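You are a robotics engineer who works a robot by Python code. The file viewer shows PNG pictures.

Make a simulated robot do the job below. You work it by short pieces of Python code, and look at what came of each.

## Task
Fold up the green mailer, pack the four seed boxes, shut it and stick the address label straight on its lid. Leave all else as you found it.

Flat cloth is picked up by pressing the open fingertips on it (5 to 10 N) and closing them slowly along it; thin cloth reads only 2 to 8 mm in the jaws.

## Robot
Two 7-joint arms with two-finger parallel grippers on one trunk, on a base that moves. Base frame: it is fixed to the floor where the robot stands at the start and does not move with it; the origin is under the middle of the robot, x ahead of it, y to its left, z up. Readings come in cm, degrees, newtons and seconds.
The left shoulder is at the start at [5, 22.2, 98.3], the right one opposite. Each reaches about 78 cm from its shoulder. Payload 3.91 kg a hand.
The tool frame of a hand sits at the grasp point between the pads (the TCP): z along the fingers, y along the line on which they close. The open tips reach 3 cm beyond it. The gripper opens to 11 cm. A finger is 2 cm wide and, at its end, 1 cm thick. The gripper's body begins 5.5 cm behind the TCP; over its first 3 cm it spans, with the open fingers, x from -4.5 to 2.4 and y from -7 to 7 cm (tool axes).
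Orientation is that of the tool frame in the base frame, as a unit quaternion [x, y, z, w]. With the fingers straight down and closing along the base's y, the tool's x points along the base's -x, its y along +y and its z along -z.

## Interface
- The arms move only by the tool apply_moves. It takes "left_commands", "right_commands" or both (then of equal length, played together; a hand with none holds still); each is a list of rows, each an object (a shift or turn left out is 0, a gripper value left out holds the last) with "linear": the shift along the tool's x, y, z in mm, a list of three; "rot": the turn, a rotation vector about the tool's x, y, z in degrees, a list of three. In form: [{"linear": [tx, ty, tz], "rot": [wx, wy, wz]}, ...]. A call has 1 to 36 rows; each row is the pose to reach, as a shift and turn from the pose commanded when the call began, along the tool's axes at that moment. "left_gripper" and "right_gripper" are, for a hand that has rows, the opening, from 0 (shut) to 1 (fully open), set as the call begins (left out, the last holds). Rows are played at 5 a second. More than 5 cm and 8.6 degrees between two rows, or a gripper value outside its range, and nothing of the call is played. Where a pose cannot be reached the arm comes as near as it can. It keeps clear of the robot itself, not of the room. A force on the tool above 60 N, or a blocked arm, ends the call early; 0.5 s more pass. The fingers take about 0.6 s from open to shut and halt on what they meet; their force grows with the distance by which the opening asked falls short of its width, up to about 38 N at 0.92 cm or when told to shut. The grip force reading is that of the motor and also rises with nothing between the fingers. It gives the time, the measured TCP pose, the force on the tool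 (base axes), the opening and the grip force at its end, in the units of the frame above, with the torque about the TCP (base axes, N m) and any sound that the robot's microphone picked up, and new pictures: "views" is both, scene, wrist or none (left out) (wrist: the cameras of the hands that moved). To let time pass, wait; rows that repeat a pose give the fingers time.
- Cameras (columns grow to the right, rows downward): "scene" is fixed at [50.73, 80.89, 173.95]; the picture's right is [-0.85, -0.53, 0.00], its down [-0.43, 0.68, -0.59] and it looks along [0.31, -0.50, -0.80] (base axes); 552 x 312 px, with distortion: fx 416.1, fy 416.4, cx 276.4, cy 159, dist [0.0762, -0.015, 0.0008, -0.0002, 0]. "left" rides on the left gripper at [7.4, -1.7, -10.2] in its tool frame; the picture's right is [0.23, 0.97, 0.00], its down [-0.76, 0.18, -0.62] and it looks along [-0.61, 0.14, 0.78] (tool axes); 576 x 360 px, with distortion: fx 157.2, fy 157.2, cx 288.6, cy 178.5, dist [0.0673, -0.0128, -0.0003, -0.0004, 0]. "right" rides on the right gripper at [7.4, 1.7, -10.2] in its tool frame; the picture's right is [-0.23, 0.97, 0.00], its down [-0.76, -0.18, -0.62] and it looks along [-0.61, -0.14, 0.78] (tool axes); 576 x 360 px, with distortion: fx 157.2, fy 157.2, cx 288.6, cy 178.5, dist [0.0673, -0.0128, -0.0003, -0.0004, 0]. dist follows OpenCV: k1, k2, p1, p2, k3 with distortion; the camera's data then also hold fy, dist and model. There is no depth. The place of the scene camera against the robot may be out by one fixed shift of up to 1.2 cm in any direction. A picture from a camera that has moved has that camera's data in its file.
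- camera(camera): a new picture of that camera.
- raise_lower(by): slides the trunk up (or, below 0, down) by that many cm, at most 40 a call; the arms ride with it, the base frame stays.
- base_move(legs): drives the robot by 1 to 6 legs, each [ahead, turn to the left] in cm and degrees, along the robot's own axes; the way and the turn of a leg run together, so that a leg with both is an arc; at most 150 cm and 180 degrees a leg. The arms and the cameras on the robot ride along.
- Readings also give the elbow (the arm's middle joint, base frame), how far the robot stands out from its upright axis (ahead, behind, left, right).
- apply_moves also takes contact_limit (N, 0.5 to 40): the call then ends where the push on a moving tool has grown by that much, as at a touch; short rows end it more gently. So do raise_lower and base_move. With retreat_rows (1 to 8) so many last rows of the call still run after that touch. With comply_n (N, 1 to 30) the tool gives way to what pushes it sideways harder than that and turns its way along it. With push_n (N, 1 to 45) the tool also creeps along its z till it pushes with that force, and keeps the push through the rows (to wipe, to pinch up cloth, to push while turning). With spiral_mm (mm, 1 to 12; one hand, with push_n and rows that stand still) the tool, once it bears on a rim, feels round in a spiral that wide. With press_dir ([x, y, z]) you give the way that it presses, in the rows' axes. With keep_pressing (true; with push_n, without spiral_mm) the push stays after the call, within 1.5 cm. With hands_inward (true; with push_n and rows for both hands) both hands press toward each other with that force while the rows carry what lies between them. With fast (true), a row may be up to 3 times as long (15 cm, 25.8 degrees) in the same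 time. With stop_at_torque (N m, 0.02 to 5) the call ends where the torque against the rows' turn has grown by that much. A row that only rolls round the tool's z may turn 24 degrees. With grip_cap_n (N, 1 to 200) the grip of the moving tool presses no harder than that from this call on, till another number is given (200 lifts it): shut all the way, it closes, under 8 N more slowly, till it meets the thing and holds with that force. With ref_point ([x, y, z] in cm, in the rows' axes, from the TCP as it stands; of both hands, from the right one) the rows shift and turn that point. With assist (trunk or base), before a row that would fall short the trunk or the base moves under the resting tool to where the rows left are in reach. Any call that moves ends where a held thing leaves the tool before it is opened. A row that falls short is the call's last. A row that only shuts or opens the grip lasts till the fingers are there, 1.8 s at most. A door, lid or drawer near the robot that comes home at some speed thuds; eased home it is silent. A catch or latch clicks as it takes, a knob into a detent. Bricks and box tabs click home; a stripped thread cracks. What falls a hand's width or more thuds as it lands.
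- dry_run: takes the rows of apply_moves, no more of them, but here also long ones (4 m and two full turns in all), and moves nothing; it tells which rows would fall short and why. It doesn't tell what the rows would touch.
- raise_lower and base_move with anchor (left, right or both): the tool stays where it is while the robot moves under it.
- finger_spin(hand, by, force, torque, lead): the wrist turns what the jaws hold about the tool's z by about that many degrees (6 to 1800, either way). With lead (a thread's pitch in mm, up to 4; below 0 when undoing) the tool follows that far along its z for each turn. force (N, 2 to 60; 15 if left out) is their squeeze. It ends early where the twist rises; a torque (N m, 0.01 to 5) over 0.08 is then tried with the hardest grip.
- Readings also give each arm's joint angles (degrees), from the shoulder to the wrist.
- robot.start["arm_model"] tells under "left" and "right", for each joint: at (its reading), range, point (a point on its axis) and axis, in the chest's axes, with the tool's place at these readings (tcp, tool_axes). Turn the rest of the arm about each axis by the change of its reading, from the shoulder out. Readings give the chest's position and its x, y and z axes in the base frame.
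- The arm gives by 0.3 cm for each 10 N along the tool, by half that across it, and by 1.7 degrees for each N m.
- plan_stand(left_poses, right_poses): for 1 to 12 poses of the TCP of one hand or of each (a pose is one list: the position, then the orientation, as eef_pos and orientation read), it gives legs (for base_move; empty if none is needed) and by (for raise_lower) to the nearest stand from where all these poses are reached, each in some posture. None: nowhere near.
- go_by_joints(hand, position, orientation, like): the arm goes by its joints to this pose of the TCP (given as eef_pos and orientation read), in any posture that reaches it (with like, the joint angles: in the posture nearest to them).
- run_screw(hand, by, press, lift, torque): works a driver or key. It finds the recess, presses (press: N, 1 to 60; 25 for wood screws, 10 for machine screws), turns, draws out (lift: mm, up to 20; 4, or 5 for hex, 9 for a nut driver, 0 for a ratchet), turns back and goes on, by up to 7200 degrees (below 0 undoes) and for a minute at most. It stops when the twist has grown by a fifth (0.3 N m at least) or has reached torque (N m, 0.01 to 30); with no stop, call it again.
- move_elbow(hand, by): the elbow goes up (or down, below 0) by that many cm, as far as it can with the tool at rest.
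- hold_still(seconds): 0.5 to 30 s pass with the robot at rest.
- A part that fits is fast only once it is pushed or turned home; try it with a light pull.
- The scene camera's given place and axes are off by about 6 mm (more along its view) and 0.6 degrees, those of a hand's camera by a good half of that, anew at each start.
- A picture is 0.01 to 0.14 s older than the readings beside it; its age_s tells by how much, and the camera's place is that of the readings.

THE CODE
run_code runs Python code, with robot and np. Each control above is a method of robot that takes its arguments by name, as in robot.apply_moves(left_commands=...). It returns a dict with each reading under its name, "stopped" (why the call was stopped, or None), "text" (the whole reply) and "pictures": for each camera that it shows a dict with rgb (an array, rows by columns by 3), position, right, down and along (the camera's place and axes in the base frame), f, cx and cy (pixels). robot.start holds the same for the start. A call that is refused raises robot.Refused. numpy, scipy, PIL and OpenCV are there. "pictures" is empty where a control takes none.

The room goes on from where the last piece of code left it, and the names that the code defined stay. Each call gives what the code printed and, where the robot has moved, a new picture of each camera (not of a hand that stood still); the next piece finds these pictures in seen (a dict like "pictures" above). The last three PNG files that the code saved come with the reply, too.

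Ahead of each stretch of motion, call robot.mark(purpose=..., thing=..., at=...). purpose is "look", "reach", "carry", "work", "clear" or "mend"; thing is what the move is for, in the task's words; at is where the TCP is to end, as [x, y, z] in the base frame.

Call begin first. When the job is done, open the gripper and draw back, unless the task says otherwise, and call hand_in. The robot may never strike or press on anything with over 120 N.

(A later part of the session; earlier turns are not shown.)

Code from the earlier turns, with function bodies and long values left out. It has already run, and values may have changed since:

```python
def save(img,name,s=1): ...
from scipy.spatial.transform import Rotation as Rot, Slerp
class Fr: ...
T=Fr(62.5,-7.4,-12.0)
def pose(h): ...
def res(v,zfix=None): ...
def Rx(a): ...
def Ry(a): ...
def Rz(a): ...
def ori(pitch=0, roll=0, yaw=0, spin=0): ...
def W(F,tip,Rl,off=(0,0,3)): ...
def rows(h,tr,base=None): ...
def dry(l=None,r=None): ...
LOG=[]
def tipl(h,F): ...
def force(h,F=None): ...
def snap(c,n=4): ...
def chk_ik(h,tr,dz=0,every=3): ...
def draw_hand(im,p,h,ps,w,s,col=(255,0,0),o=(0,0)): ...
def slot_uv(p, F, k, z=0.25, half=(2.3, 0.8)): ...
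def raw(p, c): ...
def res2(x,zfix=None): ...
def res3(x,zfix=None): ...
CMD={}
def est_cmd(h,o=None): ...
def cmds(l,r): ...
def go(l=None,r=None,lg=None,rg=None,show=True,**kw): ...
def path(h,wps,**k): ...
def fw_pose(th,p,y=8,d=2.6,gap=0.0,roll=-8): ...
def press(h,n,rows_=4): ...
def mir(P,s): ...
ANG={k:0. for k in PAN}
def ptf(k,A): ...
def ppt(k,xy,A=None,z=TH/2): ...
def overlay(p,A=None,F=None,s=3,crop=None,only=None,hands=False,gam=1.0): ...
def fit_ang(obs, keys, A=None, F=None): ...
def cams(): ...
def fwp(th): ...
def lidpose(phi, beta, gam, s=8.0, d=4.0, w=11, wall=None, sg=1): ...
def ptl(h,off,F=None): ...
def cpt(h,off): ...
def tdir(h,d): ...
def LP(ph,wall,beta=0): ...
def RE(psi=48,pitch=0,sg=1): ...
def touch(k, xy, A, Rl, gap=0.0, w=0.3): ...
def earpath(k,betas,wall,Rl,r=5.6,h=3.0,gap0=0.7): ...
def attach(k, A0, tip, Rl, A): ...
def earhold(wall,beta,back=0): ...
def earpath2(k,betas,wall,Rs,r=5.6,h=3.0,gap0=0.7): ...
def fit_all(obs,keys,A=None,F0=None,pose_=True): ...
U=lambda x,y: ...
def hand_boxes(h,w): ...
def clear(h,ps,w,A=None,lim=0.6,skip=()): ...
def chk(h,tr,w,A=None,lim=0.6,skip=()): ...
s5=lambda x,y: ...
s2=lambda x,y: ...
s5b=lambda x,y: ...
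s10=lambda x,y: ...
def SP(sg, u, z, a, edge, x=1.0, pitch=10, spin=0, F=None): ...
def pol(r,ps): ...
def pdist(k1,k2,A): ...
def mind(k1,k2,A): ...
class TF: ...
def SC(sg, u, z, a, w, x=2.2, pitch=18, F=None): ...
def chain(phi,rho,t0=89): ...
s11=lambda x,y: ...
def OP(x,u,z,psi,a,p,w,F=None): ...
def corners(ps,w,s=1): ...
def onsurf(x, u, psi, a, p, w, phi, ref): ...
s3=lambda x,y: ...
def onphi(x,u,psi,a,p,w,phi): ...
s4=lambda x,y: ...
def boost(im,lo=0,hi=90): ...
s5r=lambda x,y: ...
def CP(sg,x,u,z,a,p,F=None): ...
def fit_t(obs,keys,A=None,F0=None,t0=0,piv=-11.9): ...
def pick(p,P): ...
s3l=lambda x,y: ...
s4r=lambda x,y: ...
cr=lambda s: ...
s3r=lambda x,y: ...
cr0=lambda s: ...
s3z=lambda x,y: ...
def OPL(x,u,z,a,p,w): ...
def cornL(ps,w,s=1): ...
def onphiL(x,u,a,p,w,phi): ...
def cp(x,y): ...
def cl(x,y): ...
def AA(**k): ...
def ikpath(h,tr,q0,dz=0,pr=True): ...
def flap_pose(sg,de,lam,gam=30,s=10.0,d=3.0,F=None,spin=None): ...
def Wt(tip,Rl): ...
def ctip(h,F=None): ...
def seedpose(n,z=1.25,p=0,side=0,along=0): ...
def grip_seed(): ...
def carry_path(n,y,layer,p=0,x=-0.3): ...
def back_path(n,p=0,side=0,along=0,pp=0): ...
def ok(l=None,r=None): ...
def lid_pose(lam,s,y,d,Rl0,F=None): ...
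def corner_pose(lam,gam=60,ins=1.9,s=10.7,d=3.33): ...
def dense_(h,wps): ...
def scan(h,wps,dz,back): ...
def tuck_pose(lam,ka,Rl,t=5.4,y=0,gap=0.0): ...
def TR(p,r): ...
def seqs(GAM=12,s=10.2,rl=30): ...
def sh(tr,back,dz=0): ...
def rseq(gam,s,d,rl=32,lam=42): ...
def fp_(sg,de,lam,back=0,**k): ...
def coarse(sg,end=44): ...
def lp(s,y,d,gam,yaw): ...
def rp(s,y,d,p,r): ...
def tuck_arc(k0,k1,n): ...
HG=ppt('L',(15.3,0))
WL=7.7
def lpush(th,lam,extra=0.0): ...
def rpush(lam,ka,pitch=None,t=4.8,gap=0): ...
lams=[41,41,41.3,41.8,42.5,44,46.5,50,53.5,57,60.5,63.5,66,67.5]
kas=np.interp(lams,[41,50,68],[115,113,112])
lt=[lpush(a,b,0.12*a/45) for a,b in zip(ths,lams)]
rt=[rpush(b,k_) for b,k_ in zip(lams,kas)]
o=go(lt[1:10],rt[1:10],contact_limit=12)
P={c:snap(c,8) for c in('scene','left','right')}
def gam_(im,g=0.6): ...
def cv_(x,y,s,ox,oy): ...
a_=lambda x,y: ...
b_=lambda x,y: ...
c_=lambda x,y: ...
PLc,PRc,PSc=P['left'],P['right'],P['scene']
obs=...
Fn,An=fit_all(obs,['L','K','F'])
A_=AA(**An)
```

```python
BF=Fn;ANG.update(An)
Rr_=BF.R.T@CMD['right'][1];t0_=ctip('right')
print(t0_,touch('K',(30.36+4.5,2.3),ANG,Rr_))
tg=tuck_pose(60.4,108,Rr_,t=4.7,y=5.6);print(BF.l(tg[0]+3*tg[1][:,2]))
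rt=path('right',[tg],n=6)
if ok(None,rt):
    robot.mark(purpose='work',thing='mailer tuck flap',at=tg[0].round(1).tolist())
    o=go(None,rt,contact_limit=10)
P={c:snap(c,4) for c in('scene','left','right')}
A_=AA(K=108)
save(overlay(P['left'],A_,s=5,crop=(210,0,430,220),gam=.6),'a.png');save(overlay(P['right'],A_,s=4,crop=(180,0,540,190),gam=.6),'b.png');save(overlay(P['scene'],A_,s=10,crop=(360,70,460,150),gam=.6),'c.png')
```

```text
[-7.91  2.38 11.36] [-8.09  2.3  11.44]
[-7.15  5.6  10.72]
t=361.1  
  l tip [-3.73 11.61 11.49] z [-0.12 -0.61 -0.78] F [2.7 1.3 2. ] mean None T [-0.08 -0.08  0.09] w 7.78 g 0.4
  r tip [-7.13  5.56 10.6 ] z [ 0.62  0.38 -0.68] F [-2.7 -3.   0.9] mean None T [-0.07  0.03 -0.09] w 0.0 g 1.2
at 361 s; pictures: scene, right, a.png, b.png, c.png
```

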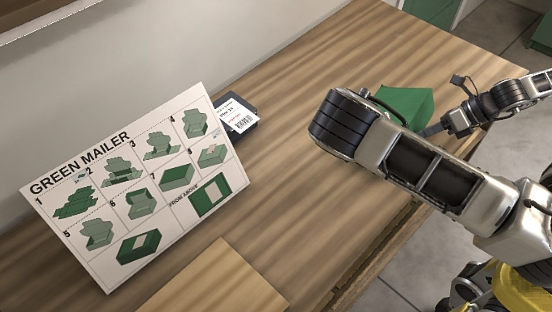

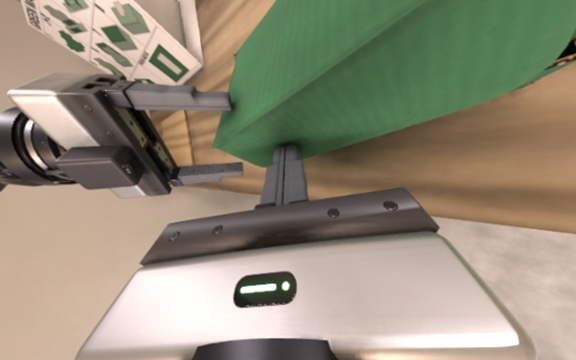

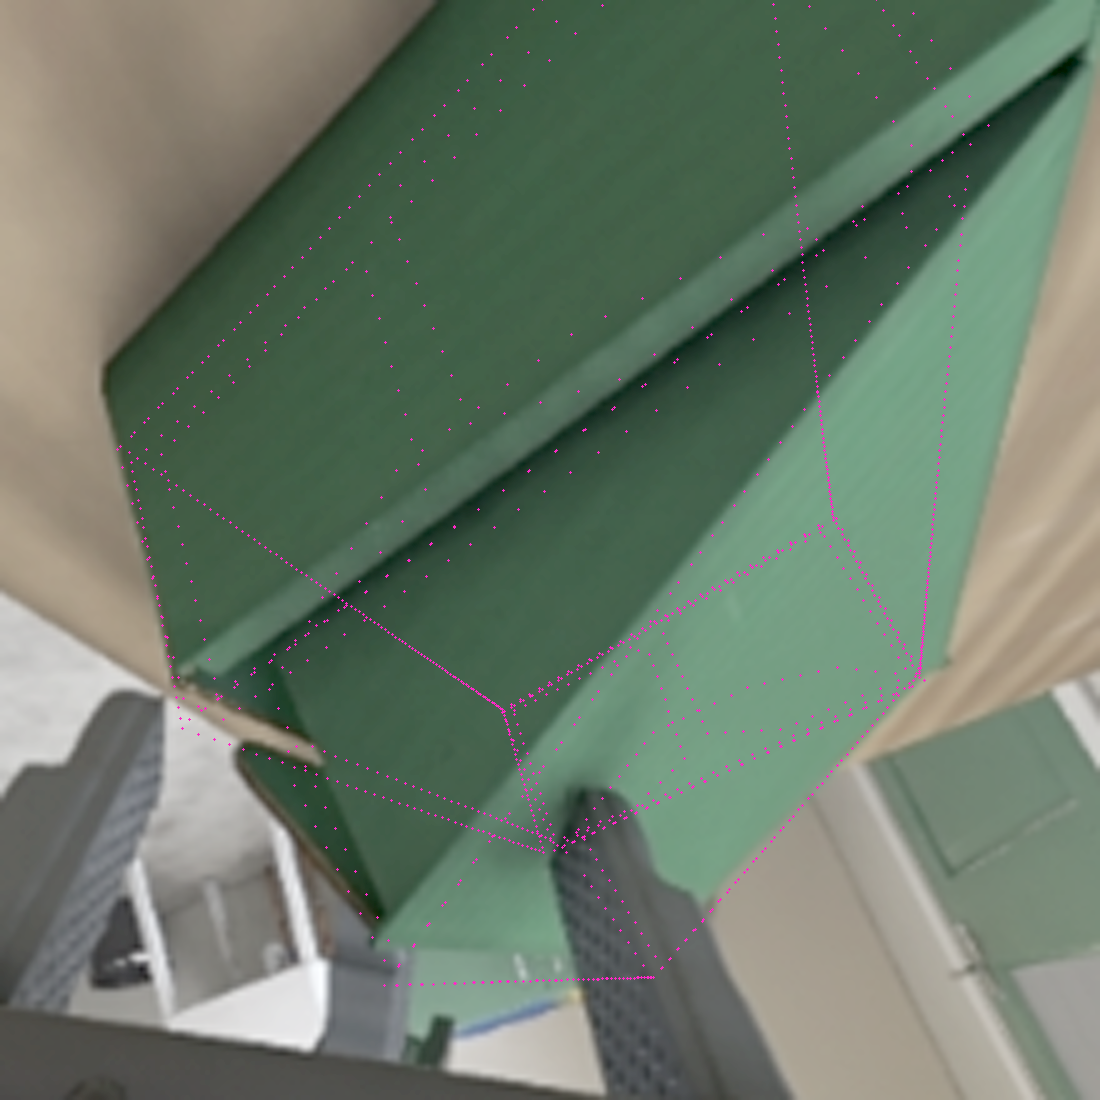

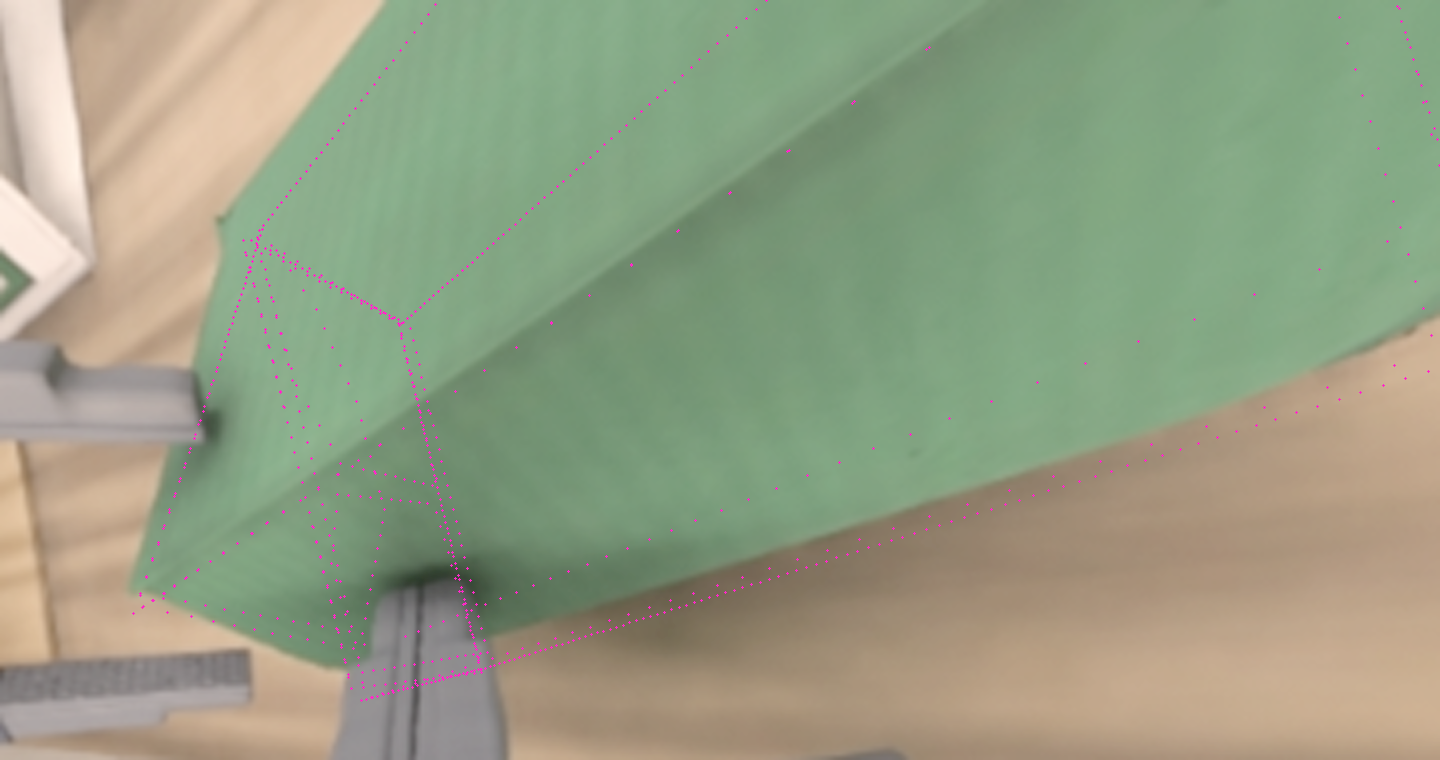

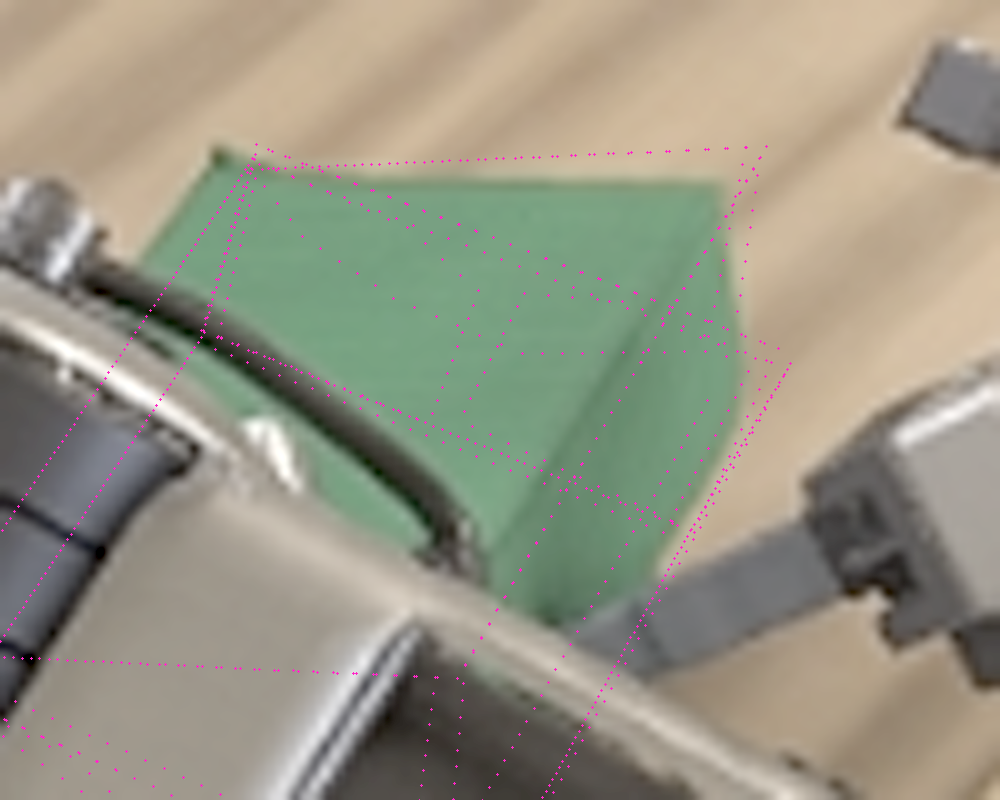

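```python
PLc,PRc,PSc=P['left'],P['right'],P['scene']
obs=[(PLc,'Ol',(-7.8,11.75),a_(108,378)),(PLc,'Ol',(-7.8,19.5),a_(176,680)),(PLc,'Or',(7.8,-19.5),a_(948,662)),(PLc,'L',(30.36,10.77),a_(375,938)),(PLc,'L',(15.3,10.77),a_(1085,58)),
 (PLc,'K',np.array([(30.36,10.3),(35.7,10.3)]),a_(285,830)),(PLc,'K',np.array([(37.45,8.5),(37.45,-8.5)]),a_(290,755)),
 (PRc,'Ol',(7.8,19.5),b_(220,219)),(PRc,'L',(30.36,10.77),b_(131,592)),
 (PRc,'K',np.array([(37.45,8.5),(37.45,-8.5)]),b_(1000,481)),(PRc,'F',np.array([(-15.36,8.5),(-15.36,-11.5)]),b_(1410,330)),
 (PSc,'Or',(7.8,-19.5),c_(216,150)),(PSc,'L',(30.36,-10.77),c_(722,186))]
Fn,An=fit_all(obs,['L','K'])
A_=AA(**An)
save(overlay(PLc,A_,Fn,s=2),'a.png');save(overlay(PRc,A_,Fn,s=2),'b.png')
print('tuck edge',ppt('K',(37.45,0),A_),'front top',ppt('F',(-15.36,0),A_),'r tip',tipl('right',Fn),'l pivot',ptl('left',(0,3.88,3),Fn),'l lower',ptl('left',(0,-3.88,3),Fn),ptl('left',(0,-4.88,3),Fn))
print(Fn.R.T@pose('left')[1], T.l(Fn.o), Fn.a-T.a)
```

```text
pose [ 0.81  1.07 -2.06] {'L': 63.2, 'K': 92.2} res [-1.2  0.4  0.9 -1.6 -2.2  1.2 -0.1  0.2 -0.7 -0.2  1.  -0.9 -0.2  0.4  0.4  0.1 -0.6  0.8  0.1  0.2 -0.6 -1.8  1.6  0.6  1.6  0.5]
tuck edge [-8.73  0.    8.08] front top [-8.28  0.    7.79] r tip [-8.1   4.21 10.6 ] l pivot [-2.33  7.95 13.06] l lower [-7.5  12.8   9.91] [-8.17 13.42  9.51]
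[[ 0.74  0.67 -0.1 ]
 [ 0.48 -0.63 -0.61]
 [-0.47  0.41 -0.78]] [0.12 7.37 0.  ] 10.01359257644388
at 361 s; pictures: a.png, b.png
```

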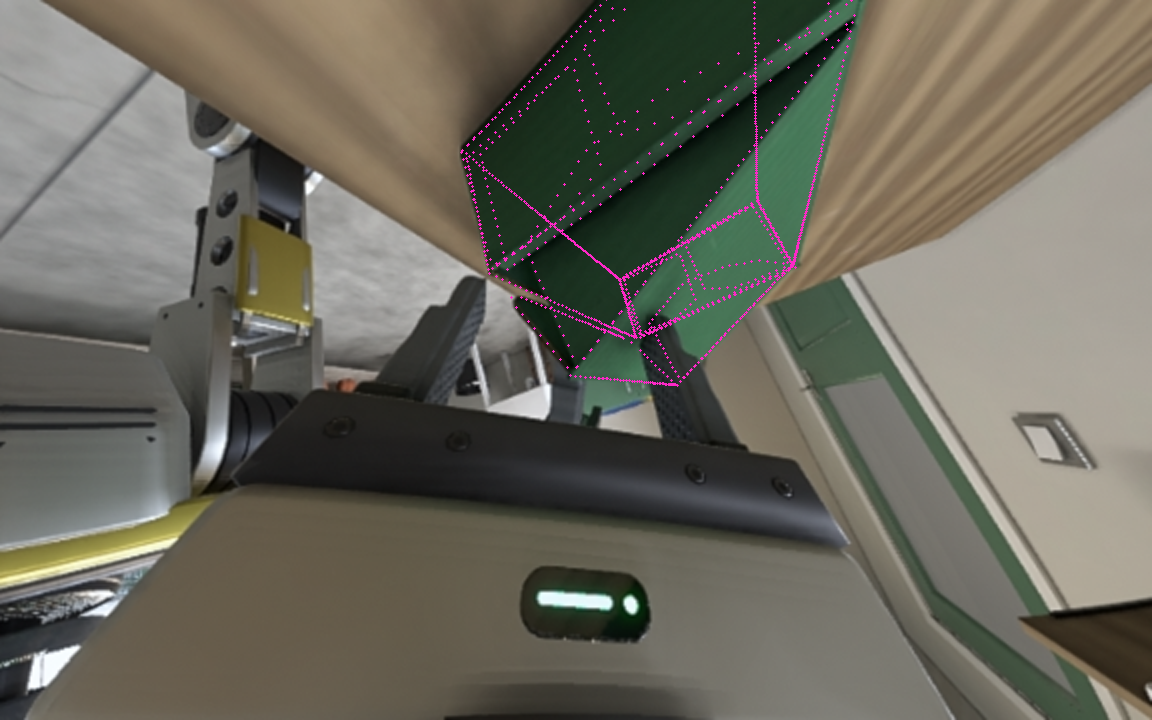

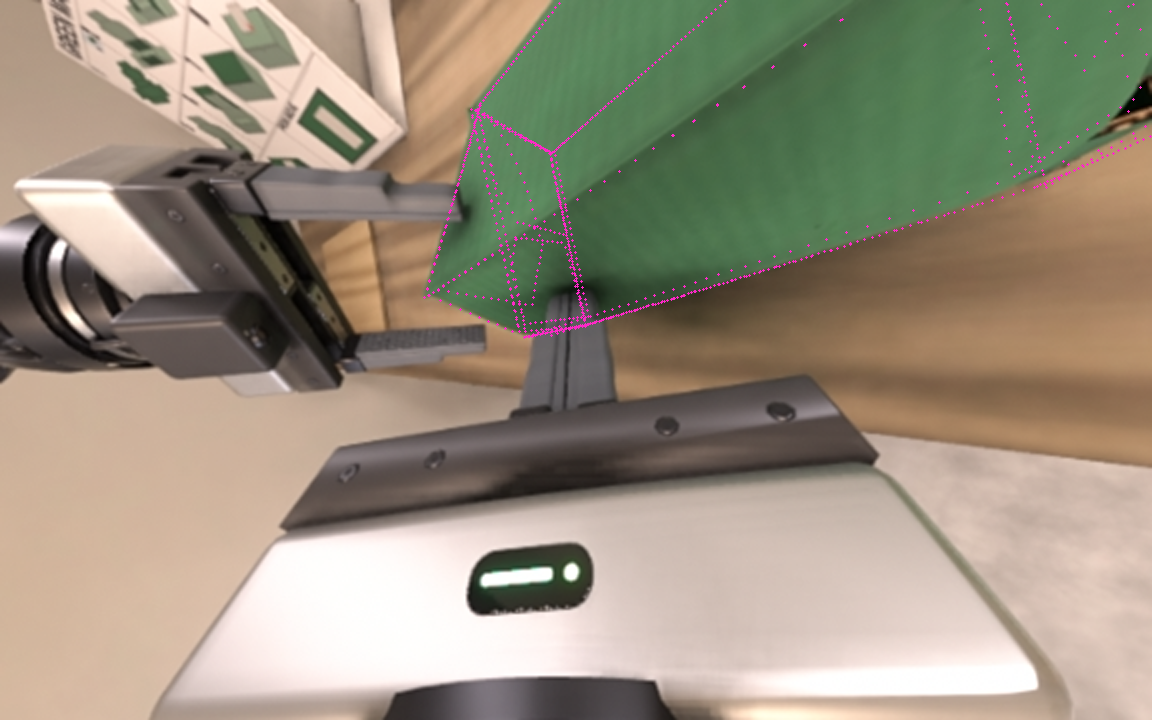

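```python
BF=Fn;ANG.update(An)
WV=10.4
def lidsd(X,lam):
    Rr,t=ptf('L',AA(L=lam));return (X-t)@(-Rr[:,2])   # height over the lid's outer face
def vspan(lam,zdir=(-0.12,-0.72,-0.68),c0=(7.0,4.6,-5.8),yA=5.5,gap=0.25,sgn=1,rot=0,over=0.0):
    z=np.array(zdir,float);z/=np.linalg.norm(z);c=np.array(c0,float);c-=z*(c@z);c/=np.linalg.norm(c)
    E=Ry(-rot);z=E@z;c=E@c
    y=sgn*c;x=np.cross(y,z);Rl=np.stack([x,y,z],1)
    cor=lambda s_:np.array([x*a+c*s_*(WV/2+b) for a in(-0.95,0.95) for b in(0,1)])
    tip=np.array([7.83+gap-cor(1)[:,0].min(),yA-c[1]*WV/2,10.])
    for _ in range(20): tip[2]-=(lidsd(tip+cor(-1),lam).min()+over)
    return W(BF,tip,Rl)
def show(ps_,lam,ka=100):
    tp=BF.l(ps_[0]+3*ps_[1][:,2]);y=BF.R.T@ps_[1][:,1]
    print(lam,'tips',(tp+y*WV/2).round(1),(tp-y*WV/2).round(1),'z',(BF.R.T@ps_[1][:,2]).round(2),clear('left',ps_,WV,AA(L=lam,K=ka),lim=1.0))
for lam_,rot in[(56,0),(66,0),(78,4),(90,8)]:
    show(vspan(lam_,rot=rot,gap=0.25+0.08*rot),lam_)
for sgn in(1,-1):
    v0=vspan(56,sgn=sgn);print(sgn,np.degrees(Rot.from_matrix(v0[1]@CMD['left'][1].T).magnitude()))
    up_=(CMD['left'][0]+[0,0,4],CMD['left'][1])
    dry([up_,(v0[0]+[0,0,4],v0[1]),v0,vspan(66,sgn=sgn),vspan(78,sgn=sgn,rot=4,gap=.57),vspan(91,sgn=sgn,rot=8,gap=.9)])
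```

```text
56 tips [8.8 5.5 6.8] [ 1.6  1.  12.8] z [-0.12 -0.72 -0.68] ['B/tip 0.3', 'L/tip 0.0']
66 tips [8.8 5.5 5.2] [ 1.6  1.  11.3] z [-0.12 -0.72 -0.68] ['B/tip 0.3', 'L/tip 0.1']
78 tips [9.1 5.5 4.2] [1.5 1.  9.8] z [-0.07 -0.72 -0.69] ['B/tip 0.6', 'L/tip 0.1', 'Ol/carr 1.0']
90 tips [9.3 5.5 3.4] [1.4 1.  8.4] z [-0.02 -0.72 -0.69] ['B/carr 0.3', 'L/tip 0.1', 'EBl/carr 0.5', 'Dl/carr 0.6', 'Ol/carr 0.3', 'Sl/carr 0.4', 'Il/carr 0.4']
1 93.75094449091306
dry: every row is in reach
-1 86.91044653309469
dry: every row is in reach
at 361 s; pictures: scene
```

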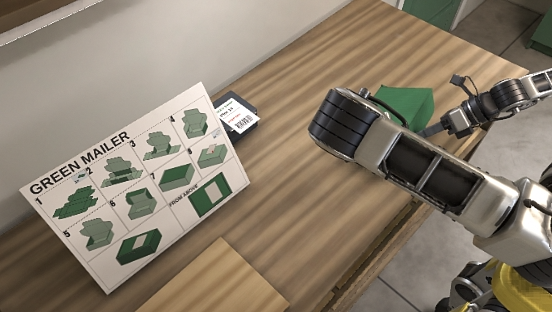

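```python
VS=dict(sgn=-1,yA=4.8)
v0=vspan(56,gap=0.45,**VS)
R0_=CMD['left'][1];sl=Slerp([0,1],Rot.from_matrix([R0_,v0[1]]))
def mid_(a,tip): Rr=sl(a).as_matrix();return (BF.w(tip)-3*Rr[:,2],Rr)
print(ctip('left'),BF.l(v0[0]+3*v0[1][:,2]))
lw=[mid_(0.1,(-4.2,10.7,12.8)),mid_(0.4,(-0.6,10.3,13.4)),mid_(0.75,(3.8,7.8,13.0)),mid_(0.97,(5.8,4.0,11.6)),v0]
lt=path('left',lw,v=2.6,w=7)
for lam_ in(63,57): print('lid',lam_);chk('left',lt,WV,AA(L=lam_,K=65),lim=0.7)
Rr_=BF.R.T@CMD['right'][1]
def rpose(lam,ka,t=4.5,y=4.2,gap=-0.2,Rl=None): return tuck_pose(lam,ka,Rr_ if Rl is None else Rl,t=t,y=y,gap=gap)
print(ctip('right'),[BF.l(q[0]+3*q[1][:,2]).round(2) for q in(rpose(63.2,92.2),rpose(62.5,75),rpose(61,60))])
rt=path('right',[rpose(63,82),rpose(62.5,71),rpose(61,61)],n=5)
ltt=[CMD['left']]*3+lt;print(len(ltt));dry(ltt,rt);
```

```text
[-4.94 10.33 11.43] [5.4  2.53 9.67]
lid 63
 row 10 [ 3.8  7.8 13. ] ['L/tip 0.5', 'Dl/tip 0.5', 'Ol/tip 0.7', 'Sl/tip 0.7']
 row 11 [ 4.6  6.8 12.8] ['L/tip 0.0', 'Dl/tip 0.0', 'Sl/tip 0.4', 'Il/tip 0.4']
 row 12 [ 5.3  5.6 12.4] ['B/tip 0.3', 'L/tip 0.3']
 row 13 [ 5.8  4.5 11.9] ['B/tip 0.6', 'L/tip 0.6']
 row 14 [ 5.7  3.4 11. ] ['B/tip 0.7', 'L/tip 0.7']
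 row 15 [5.4 2.5 9.7] ['B/tip 0.5', 'L/fin 0.7']
lid 57
 row 0 [-4.6 10.6 12.2] ['L/tip 0.6']
 row 10 [ 3.8  7.8 13. ] ['L/tip 0.3', 'Dl/tip 0.3', 'Ol/tip 0.7', 'Sl/tip 0.7']
 row 11 [ 4.6  6.8 12.8] ['L/tip -0.1', 'Dl/tip -0.1', 'Sl/tip 0.4', 'Il/tip 0.4']
 row 12 [ 5.3  5.6 12.4] ['B/tip 0.3', 'L/tip 0.3']
 row 13 [ 5.8  4.5 11.9] ['B/tip 0.6', 'L/tip 0.6']
 row 14 [ 5.7  3.4 11. ] ['B/tip 0.7', 'L/tip 0.7']
 row 15 [5.4 2.5 9.7] ['B/tip 0.5', 'L/tip 0.1']
[-8.09  4.25 10.68] [array([-8.21,  4.2 , 10.68]), array([-9.12,  4.2 , 11.71]), array([-9.6 ,  4.2 , 13.08])]
19
dry: every row is in reach
at 361 s; pictures: scene
```

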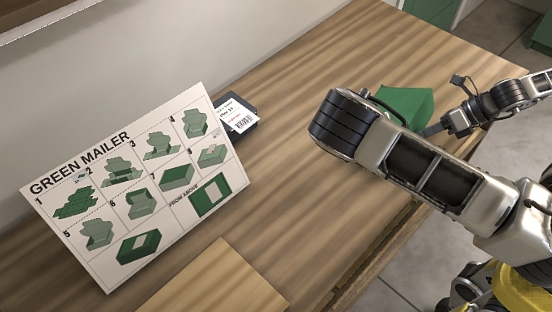

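```python
lw=[mid_(0.1,(-4.0,10.7,13.2)),mid_(0.4,(-0.4,10.3,14.6)),mid_(0.75,(4.2,7.6,14.6)),mid_(1.0,(6.3,3.3,12.6))]
lt=path('left',lw,v=2.6,w=7);chk('left',lt,WV,AA(L=55,K=65),lim=0.9)
if ok(lt,rt):
    robot.mark(purpose='mend',thing='mailer tuck flap',at=rt[-1][0].round(1).tolist())
    o=go(None,rt)
    robot.mark(purpose='reach',thing='mailer back wall',at=v0[0].round(1).tolist())
    o=go(lt,lg=WV)
P={c:snap(c,4) for c in('scene','left','right')}
A_=AA(L=60,K=63)
save(overlay(P['left'],A_,s=2,gam=.7),'a.png');save(overlay(P['right'],A_,s=2,gam=.7),'b.png');save(overlay(P['scene'],A_,s=6,crop=(330,60,470,190),gam=.7),'c.png')
```

```text
row 0 [-4.5 10.6 12.4] ['L/tip 0.4']
t=362.5  
  l tip [-4.93 10.37 11.48] z [-0.1  -0.61 -0.78] F [1.4 2.3 1.3] mean None T [-0.07 -0.03  0.01] w 7.78 g 0.6
  r tip [-9.48  4.22 12.95] z [ 0.61  0.41 -0.68] F [ 0.  -1.   0.8] mean None T [-0.01 -0.02  0.  ] w 0.0 g 0.2
t=366.0  
  l tip [ 6.16  3.22 12.62] z [-0.13 -0.72 -0.68] F [ 0.1 -0.6 -0.3] mean None T [-0.02 -0.04 -0.01] w 10.35 g 0.1
  r tip [-9.59  4.23 13.1 ] z [ 0.61  0.41 -0.68] F [ 0.  -0.6  0.6] mean None T [-0.02  0.01 -0.01] w 0.0 g 0.1
at 366 s; pictures: scene, right, left, a.png, b.png, c.png
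```

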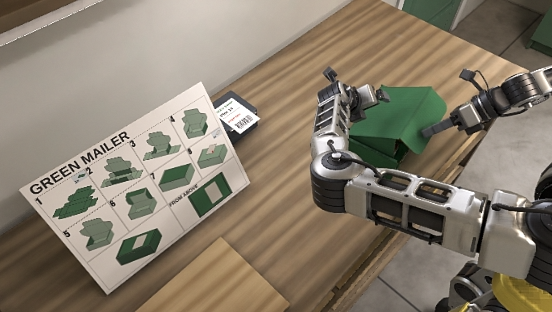

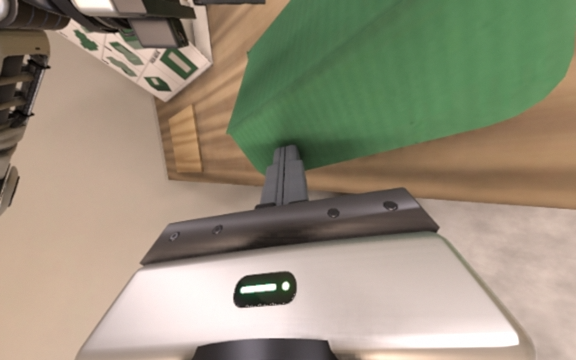

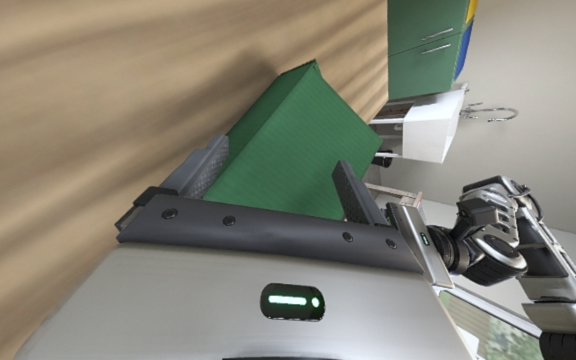

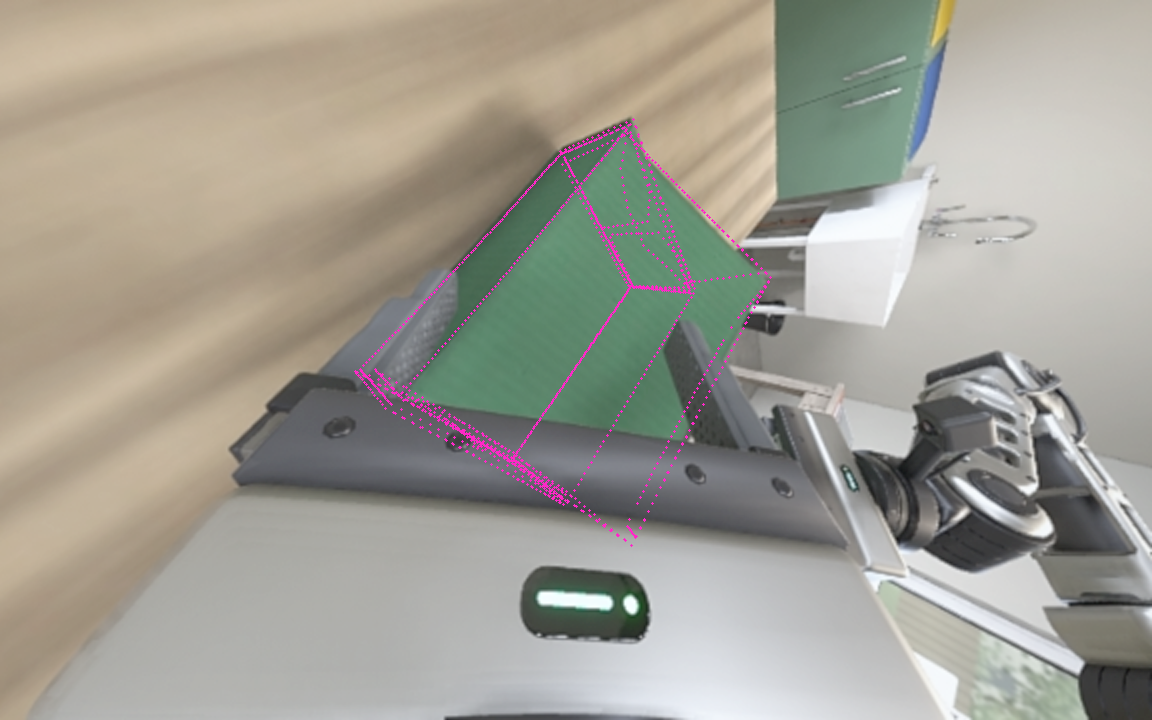

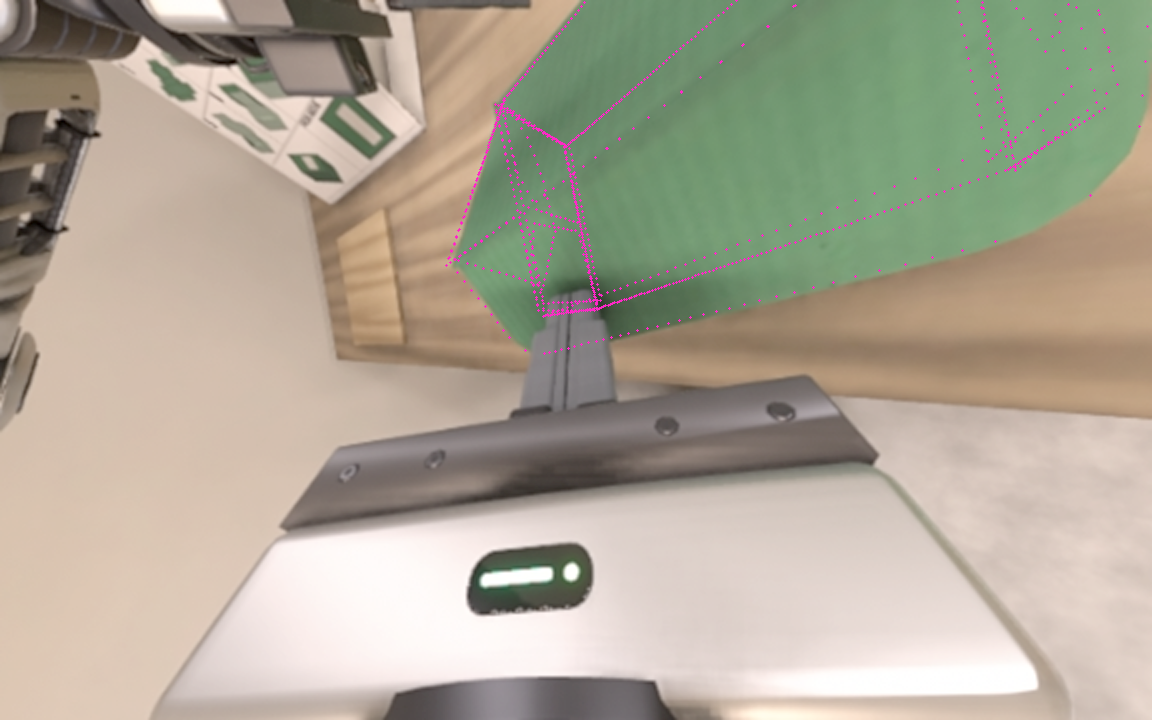

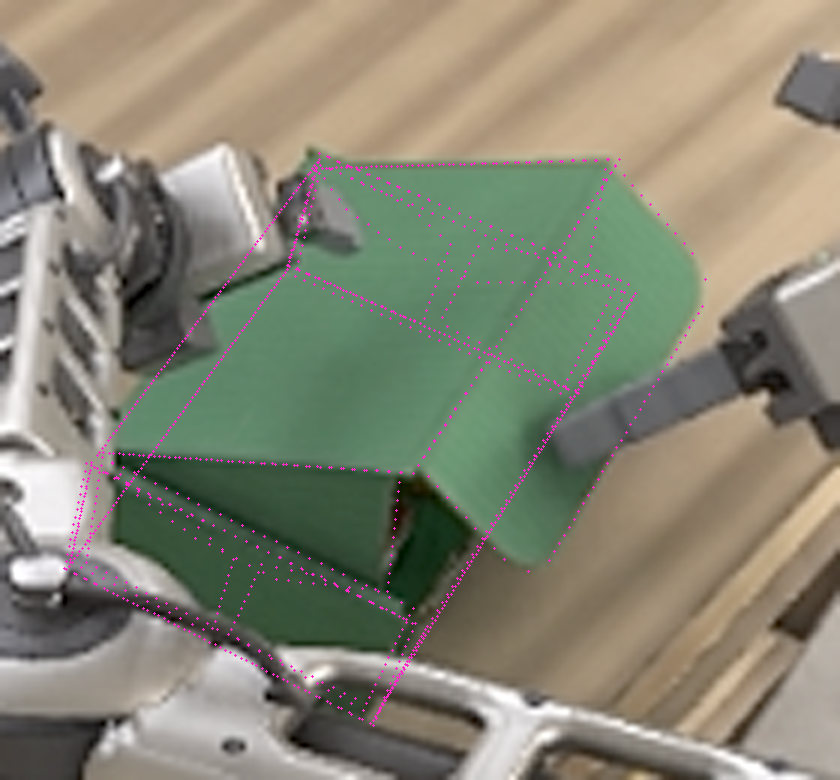

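```python
ANG.update(L=61,K=64)
v0=vspan(58,gap=0.35,**VS)
lt=path('left',[v0],n=4)
o=go(lt,contact_limit=4)
def shx(ps_,dx): return (ps_[0]+BF.R@[dx,0,0],ps_[1])
kk=np.array([69,76,84,92,99,105,109,111.]);ll=np.interp(kk,[64,85,111],[60.5,59,58.5])
rt=[shx(rpose(l_,k_,t=4.5),np.interp(k_,[64,80],[0,0.3])) for l_,k_ in zip(ll,kk)]
if not o['stopped'] and ok(None,rt):
    robot.mark(purpose='work',thing='mailer tuck flap',at=rt[-1][0].round(1).tolist())
    o=go(None,rt,contact_limit=10)
P={c:snap(c,4) for c in('scene','left','right')}
A_=AA(L=59,K=111);Fs=Fr(*BF.w((0.3,0,0))[:2],BF.a)
save(overlay(P['left'],A_,Fs,s=2,gam=.7),'a.png');save(overlay(P['right'],A_,Fs,s=2,gam=.7),'b.png');save(overlay(P['scene'],A_,Fs,s=6,crop=(330,60,470,190),gam=.7),'c.png')
```

```text
t=367.8  
  l tip [5.32 2.41 9.27] z [-0.12 -0.72 -0.68] F [0.7 0.  0.2] mean None T [-0.01 -0.02 -0.02] w 10.35 g 0.0
  r tip [-9.59  4.23 13.1 ] z [ 0.61  0.41 -0.68] F [ 1.4 -0.3  0.3] mean None T [ 0.01  0.02 -0.01] w 0.0 g 0.1
t=370.0  
  l tip [5.39 2.48 9.46] z [-0.12 -0.72 -0.68] F [ 3.3 -0.4  1.5] mean None T [-0.09  0.02  0.01] w 10.38 g 1.1
  r tip [-6.33  4.33 11.36] z [ 0.61  0.41 -0.68] F [-3.5 -0.5  1.8] mean None T [-0.01  0.06  0.  ] w 0.0 g 0.1
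at 370 s; pictures: scene, right, left, a.png, b.png, c.png
```

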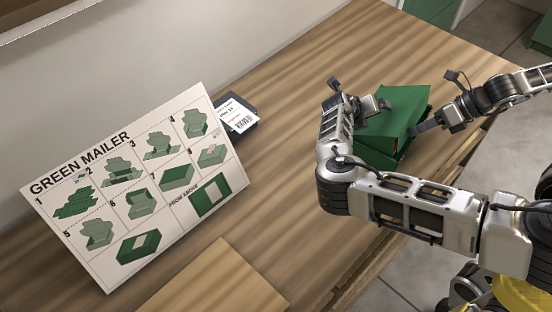

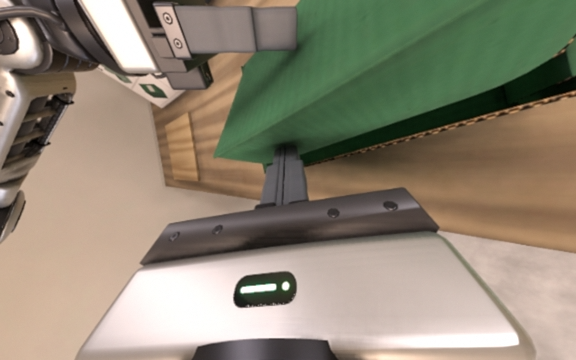

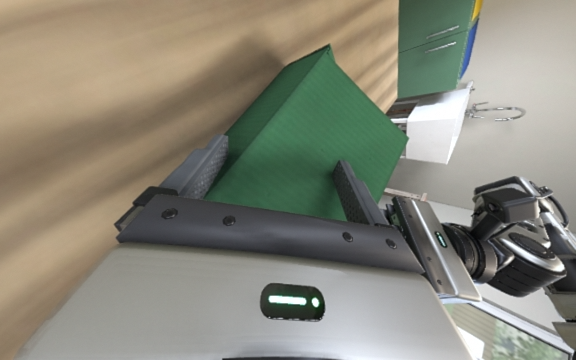

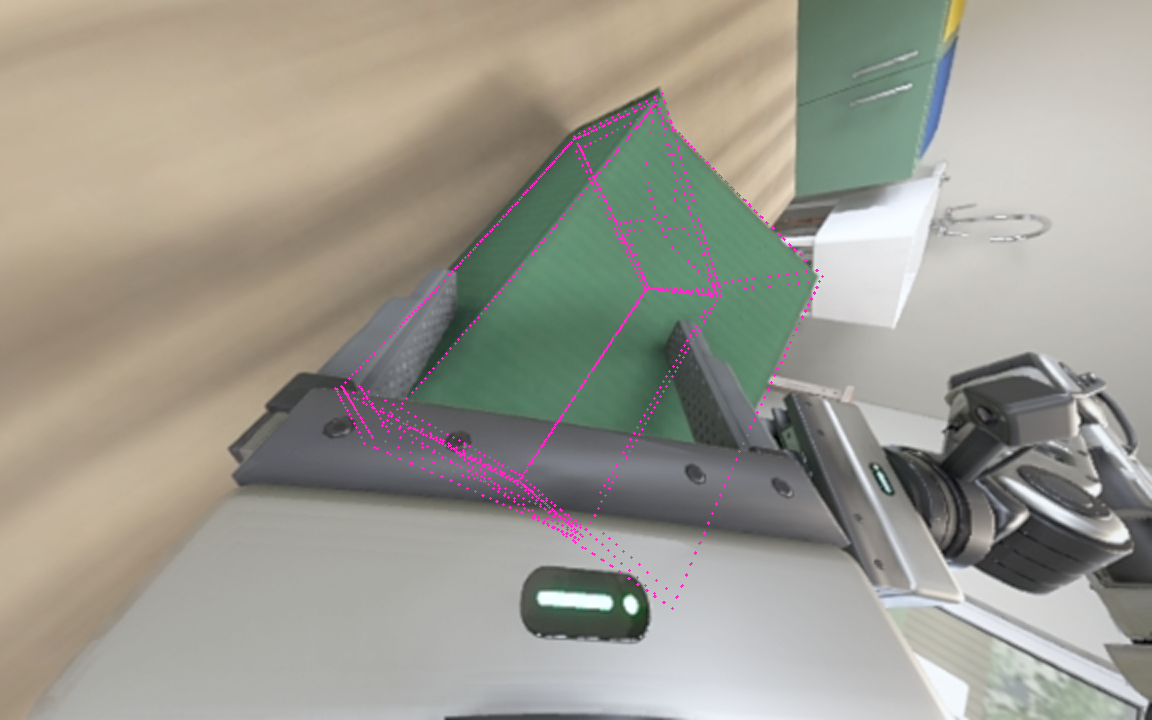

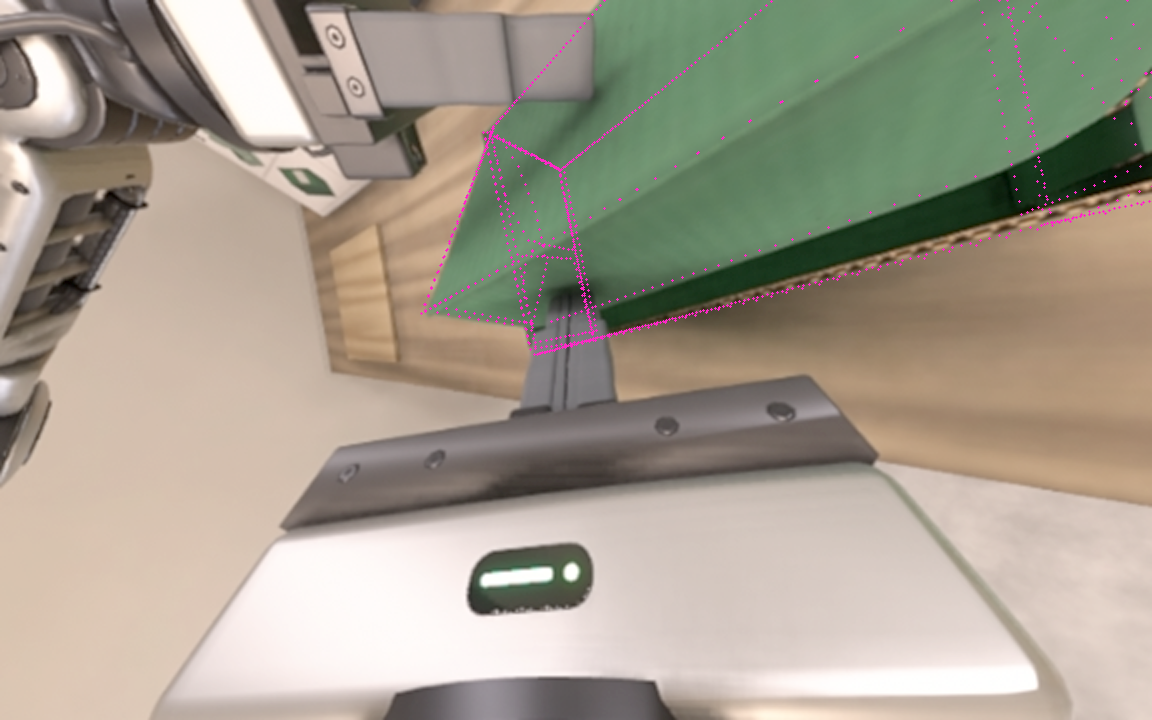

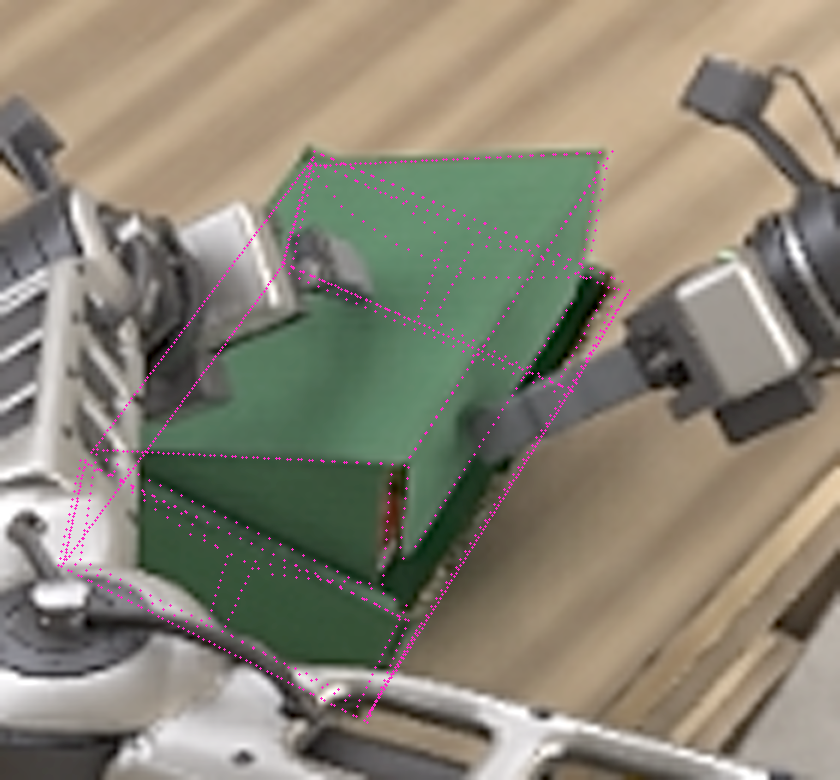

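```python
BF=Fr(*BF.w((0.4,0,0))[:2],BF.a+0.4);ANG.update(L=59,K=110)
pV,RV=CMD['left']
cs=[np.array([a,WV/2+b,3.0]) for a in(-.95,.95) for b in(0,1)]
hs=[lidsd(BF.l(pV+RV@c),59) for c in cs];cB=cs[int(np.argmin(hs))];B0=BF.l(pV+RV@cB);print(np.round(hs,2),B0)
l0=59+np.degrees(-min(hs)/np.linalg.norm((B0-HG)[[0,2]]));print('lid angle at the finger',l0)
def lride(lam):
    B=HG+Ry(-(lam-l0))@(B0-HG)
    E=Rx(np.interp(lam,[66,90],[0,16]))@Ry(-0.45*(lam-l0));Rr=BF.R@E@BF.R.T@RV
    return (BF.w(B)-Rr@cB,Rr)
for lam_ in(61,64,67,72,78,84,90,91.5): print(lam_,BF.l(lride(lam_)[0]+lride(lam_)[1]@[0,-WV/2,3]).round(1),clear('left',lride(lam_),WV,AA(L=lam_,K=100),lim=1.0))
Rr_=BF.R.T@CMD['right'][1];print(ctip('right'),BF.l(rpose(59,110)[0]+3*rpose(59,110)[1][:,2]))
for lam_ in(62,64,66,67): print(lam_,clear('right',rpose(lam_,109,t=4.3),0,AA(L=lam_,K=109),lim=1.2,skip=('K',)),ppt('K',(37.45,0),AA(L=lam_,K=109)).round(2),ppt('K',(37.45,0),AA(L=lam_,K=99)).round(2))
```

```text
[-0.09  0.06  1.33  1.47] [ 0.67  0.74 11.99]
lid angle at the finger 59.63594591432735
61 [8.5 4.7 6.3] ['B/tip 0.0', 'L/tip 0.0']
64 [8.4 4.7 6.1] ['B/tip 0.0', 'L/tip 0.0']
67 [8.3 4.8 5.9] ['B/tip -0.1', 'L/tip 0.1']
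72 [8.3 5.  5.8] ['B/tip -0.1', 'L/fin -0.0']
78 [8.3 5.3 5.7] ['B/tip -0.1', 'L/fin -0.1']
84 [8.3 5.5 5.6] ['B/fin -0.1', 'L/fin -0.1']
90 [8.4 5.6 5.5] ['B/fin -0.1', 'L/fin -0.1']
91.5 [8.5 5.5 5.4] ['B/fin -0.0', 'L/fin -0.0']
[-6.67  4.28 11.29] [-6.71  4.2  11.18]
62 [] [-6.74  0.    7.79] [-7.94  0.    8.09]
64 [] [-6.73  0.    7.29] [-7.94  0.    7.55]
66 ['F/tip 0.8'] [-6.71  0.    6.79] [-7.92  0.    7.  ]
67 ['F/tip 0.5'] [-6.69  0.    6.54] [-7.91  0.    6.73]
at 370 s; pictures: none, as the robot has not moved
```

```python
def lride(lam):
    B=HG+Ry(-(lam-l0))@(B0-HG)
    E=Rz(np.interp(lam,[65,90],[0,-11]))@Rx(np.interp(lam,[66,90],[0,16]))@Ry(-0.5*(lam-l0));Rr=BF.R@E@BF.R.T@RV
    return (BF.w(B)-Rr@cB,Rr)
ll=[61,63,65,66.7,67.6,69,71.5,74.5,78,81.5,84.5,87]
lt=[lride(a) for a in ll]
rt=[rpose(a,109.5,t=4.35) for a in(61,63,65,66.5)]
e=BF.l(rt[-1][0]+3*rt[-1][1][:,2])
rt+=path('right',[W(BF,e+[-1.3,0,1.0],Rr_),W(BF,e+[-3.2,-1.5,3.6],Rr_),W(BF,e+[-3.5,-5,6.5],Rr_)],start=rt[-1],n=8)
for a,q in list(zip(ll,lt))[3::2]: print(a,clear('left',q,WV,AA(L=a,K=98),lim=1.0))
chk('right',rt,0,[AA(L=a,K=109.5 if i<4 else 99) for i,a in enumerate(ll)],lim=0.6)
if ok(lt+[lride(92)],rt):
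    robot.mark(purpose='work',thing='mailer lid',at=lt[-1][0].round(1).tolist())
    o=go(lt,rt,contact_limit=14)
    if not o['stopped']: ANG.update(L=87,K=90)
P={c:snap(c,4) for c in('scene','left','right')}
save(overlay(P['left'],s=2,gam=.7),'a.png');save(overlay(P['right'],s=2,gam=.7),'b.png');save(overlay(P['scene'],s=6,crop=(330,60,470,190),gam=.7),'c.png')
```

```text
66.7 ['B/tip 0.0', 'L/tip 0.0']
69 ['B/tip 0.1', 'L/tip 0.1']
74.5 ['B/tip 0.3', 'L/tip 0.1']
81.5 ['B/tip 0.6', 'L/tip 0.1']
87 ['B/tip 0.9', 'L/tip 0.1']
 row 0 [-6.8  4.2 10.8] ['K/tip -0.2']
 row 1 [-6.9  4.2 10.3] ['K/tip -0.2']
 row 2 [-7.   4.2  9.8] ['K/tip -0.2']
 row 3 [-7.1  4.2  9.4] ['K/tip -0.2']
 row 4 [-7.9  4.2 10. ] ['K/tip -0.1']
t=375.3  
  l tip [4.56 2.1  7.45] z [-0.06 -0.53 -0.84] F [1.1 0.3 3.7] mean None T [-0.11  0.18  0.05] w 10.36 g 0.1
  r tip [-10.64  -0.81  15.87] z [ 0.61  0.4  -0.68] F [ 0.5  0.3 -0.1] mean None T [0.03 0.02 0.  ] w 0.0 g 0.1
at 375 s; pictures: scene, right, left, a.png, b.png, c.png
```

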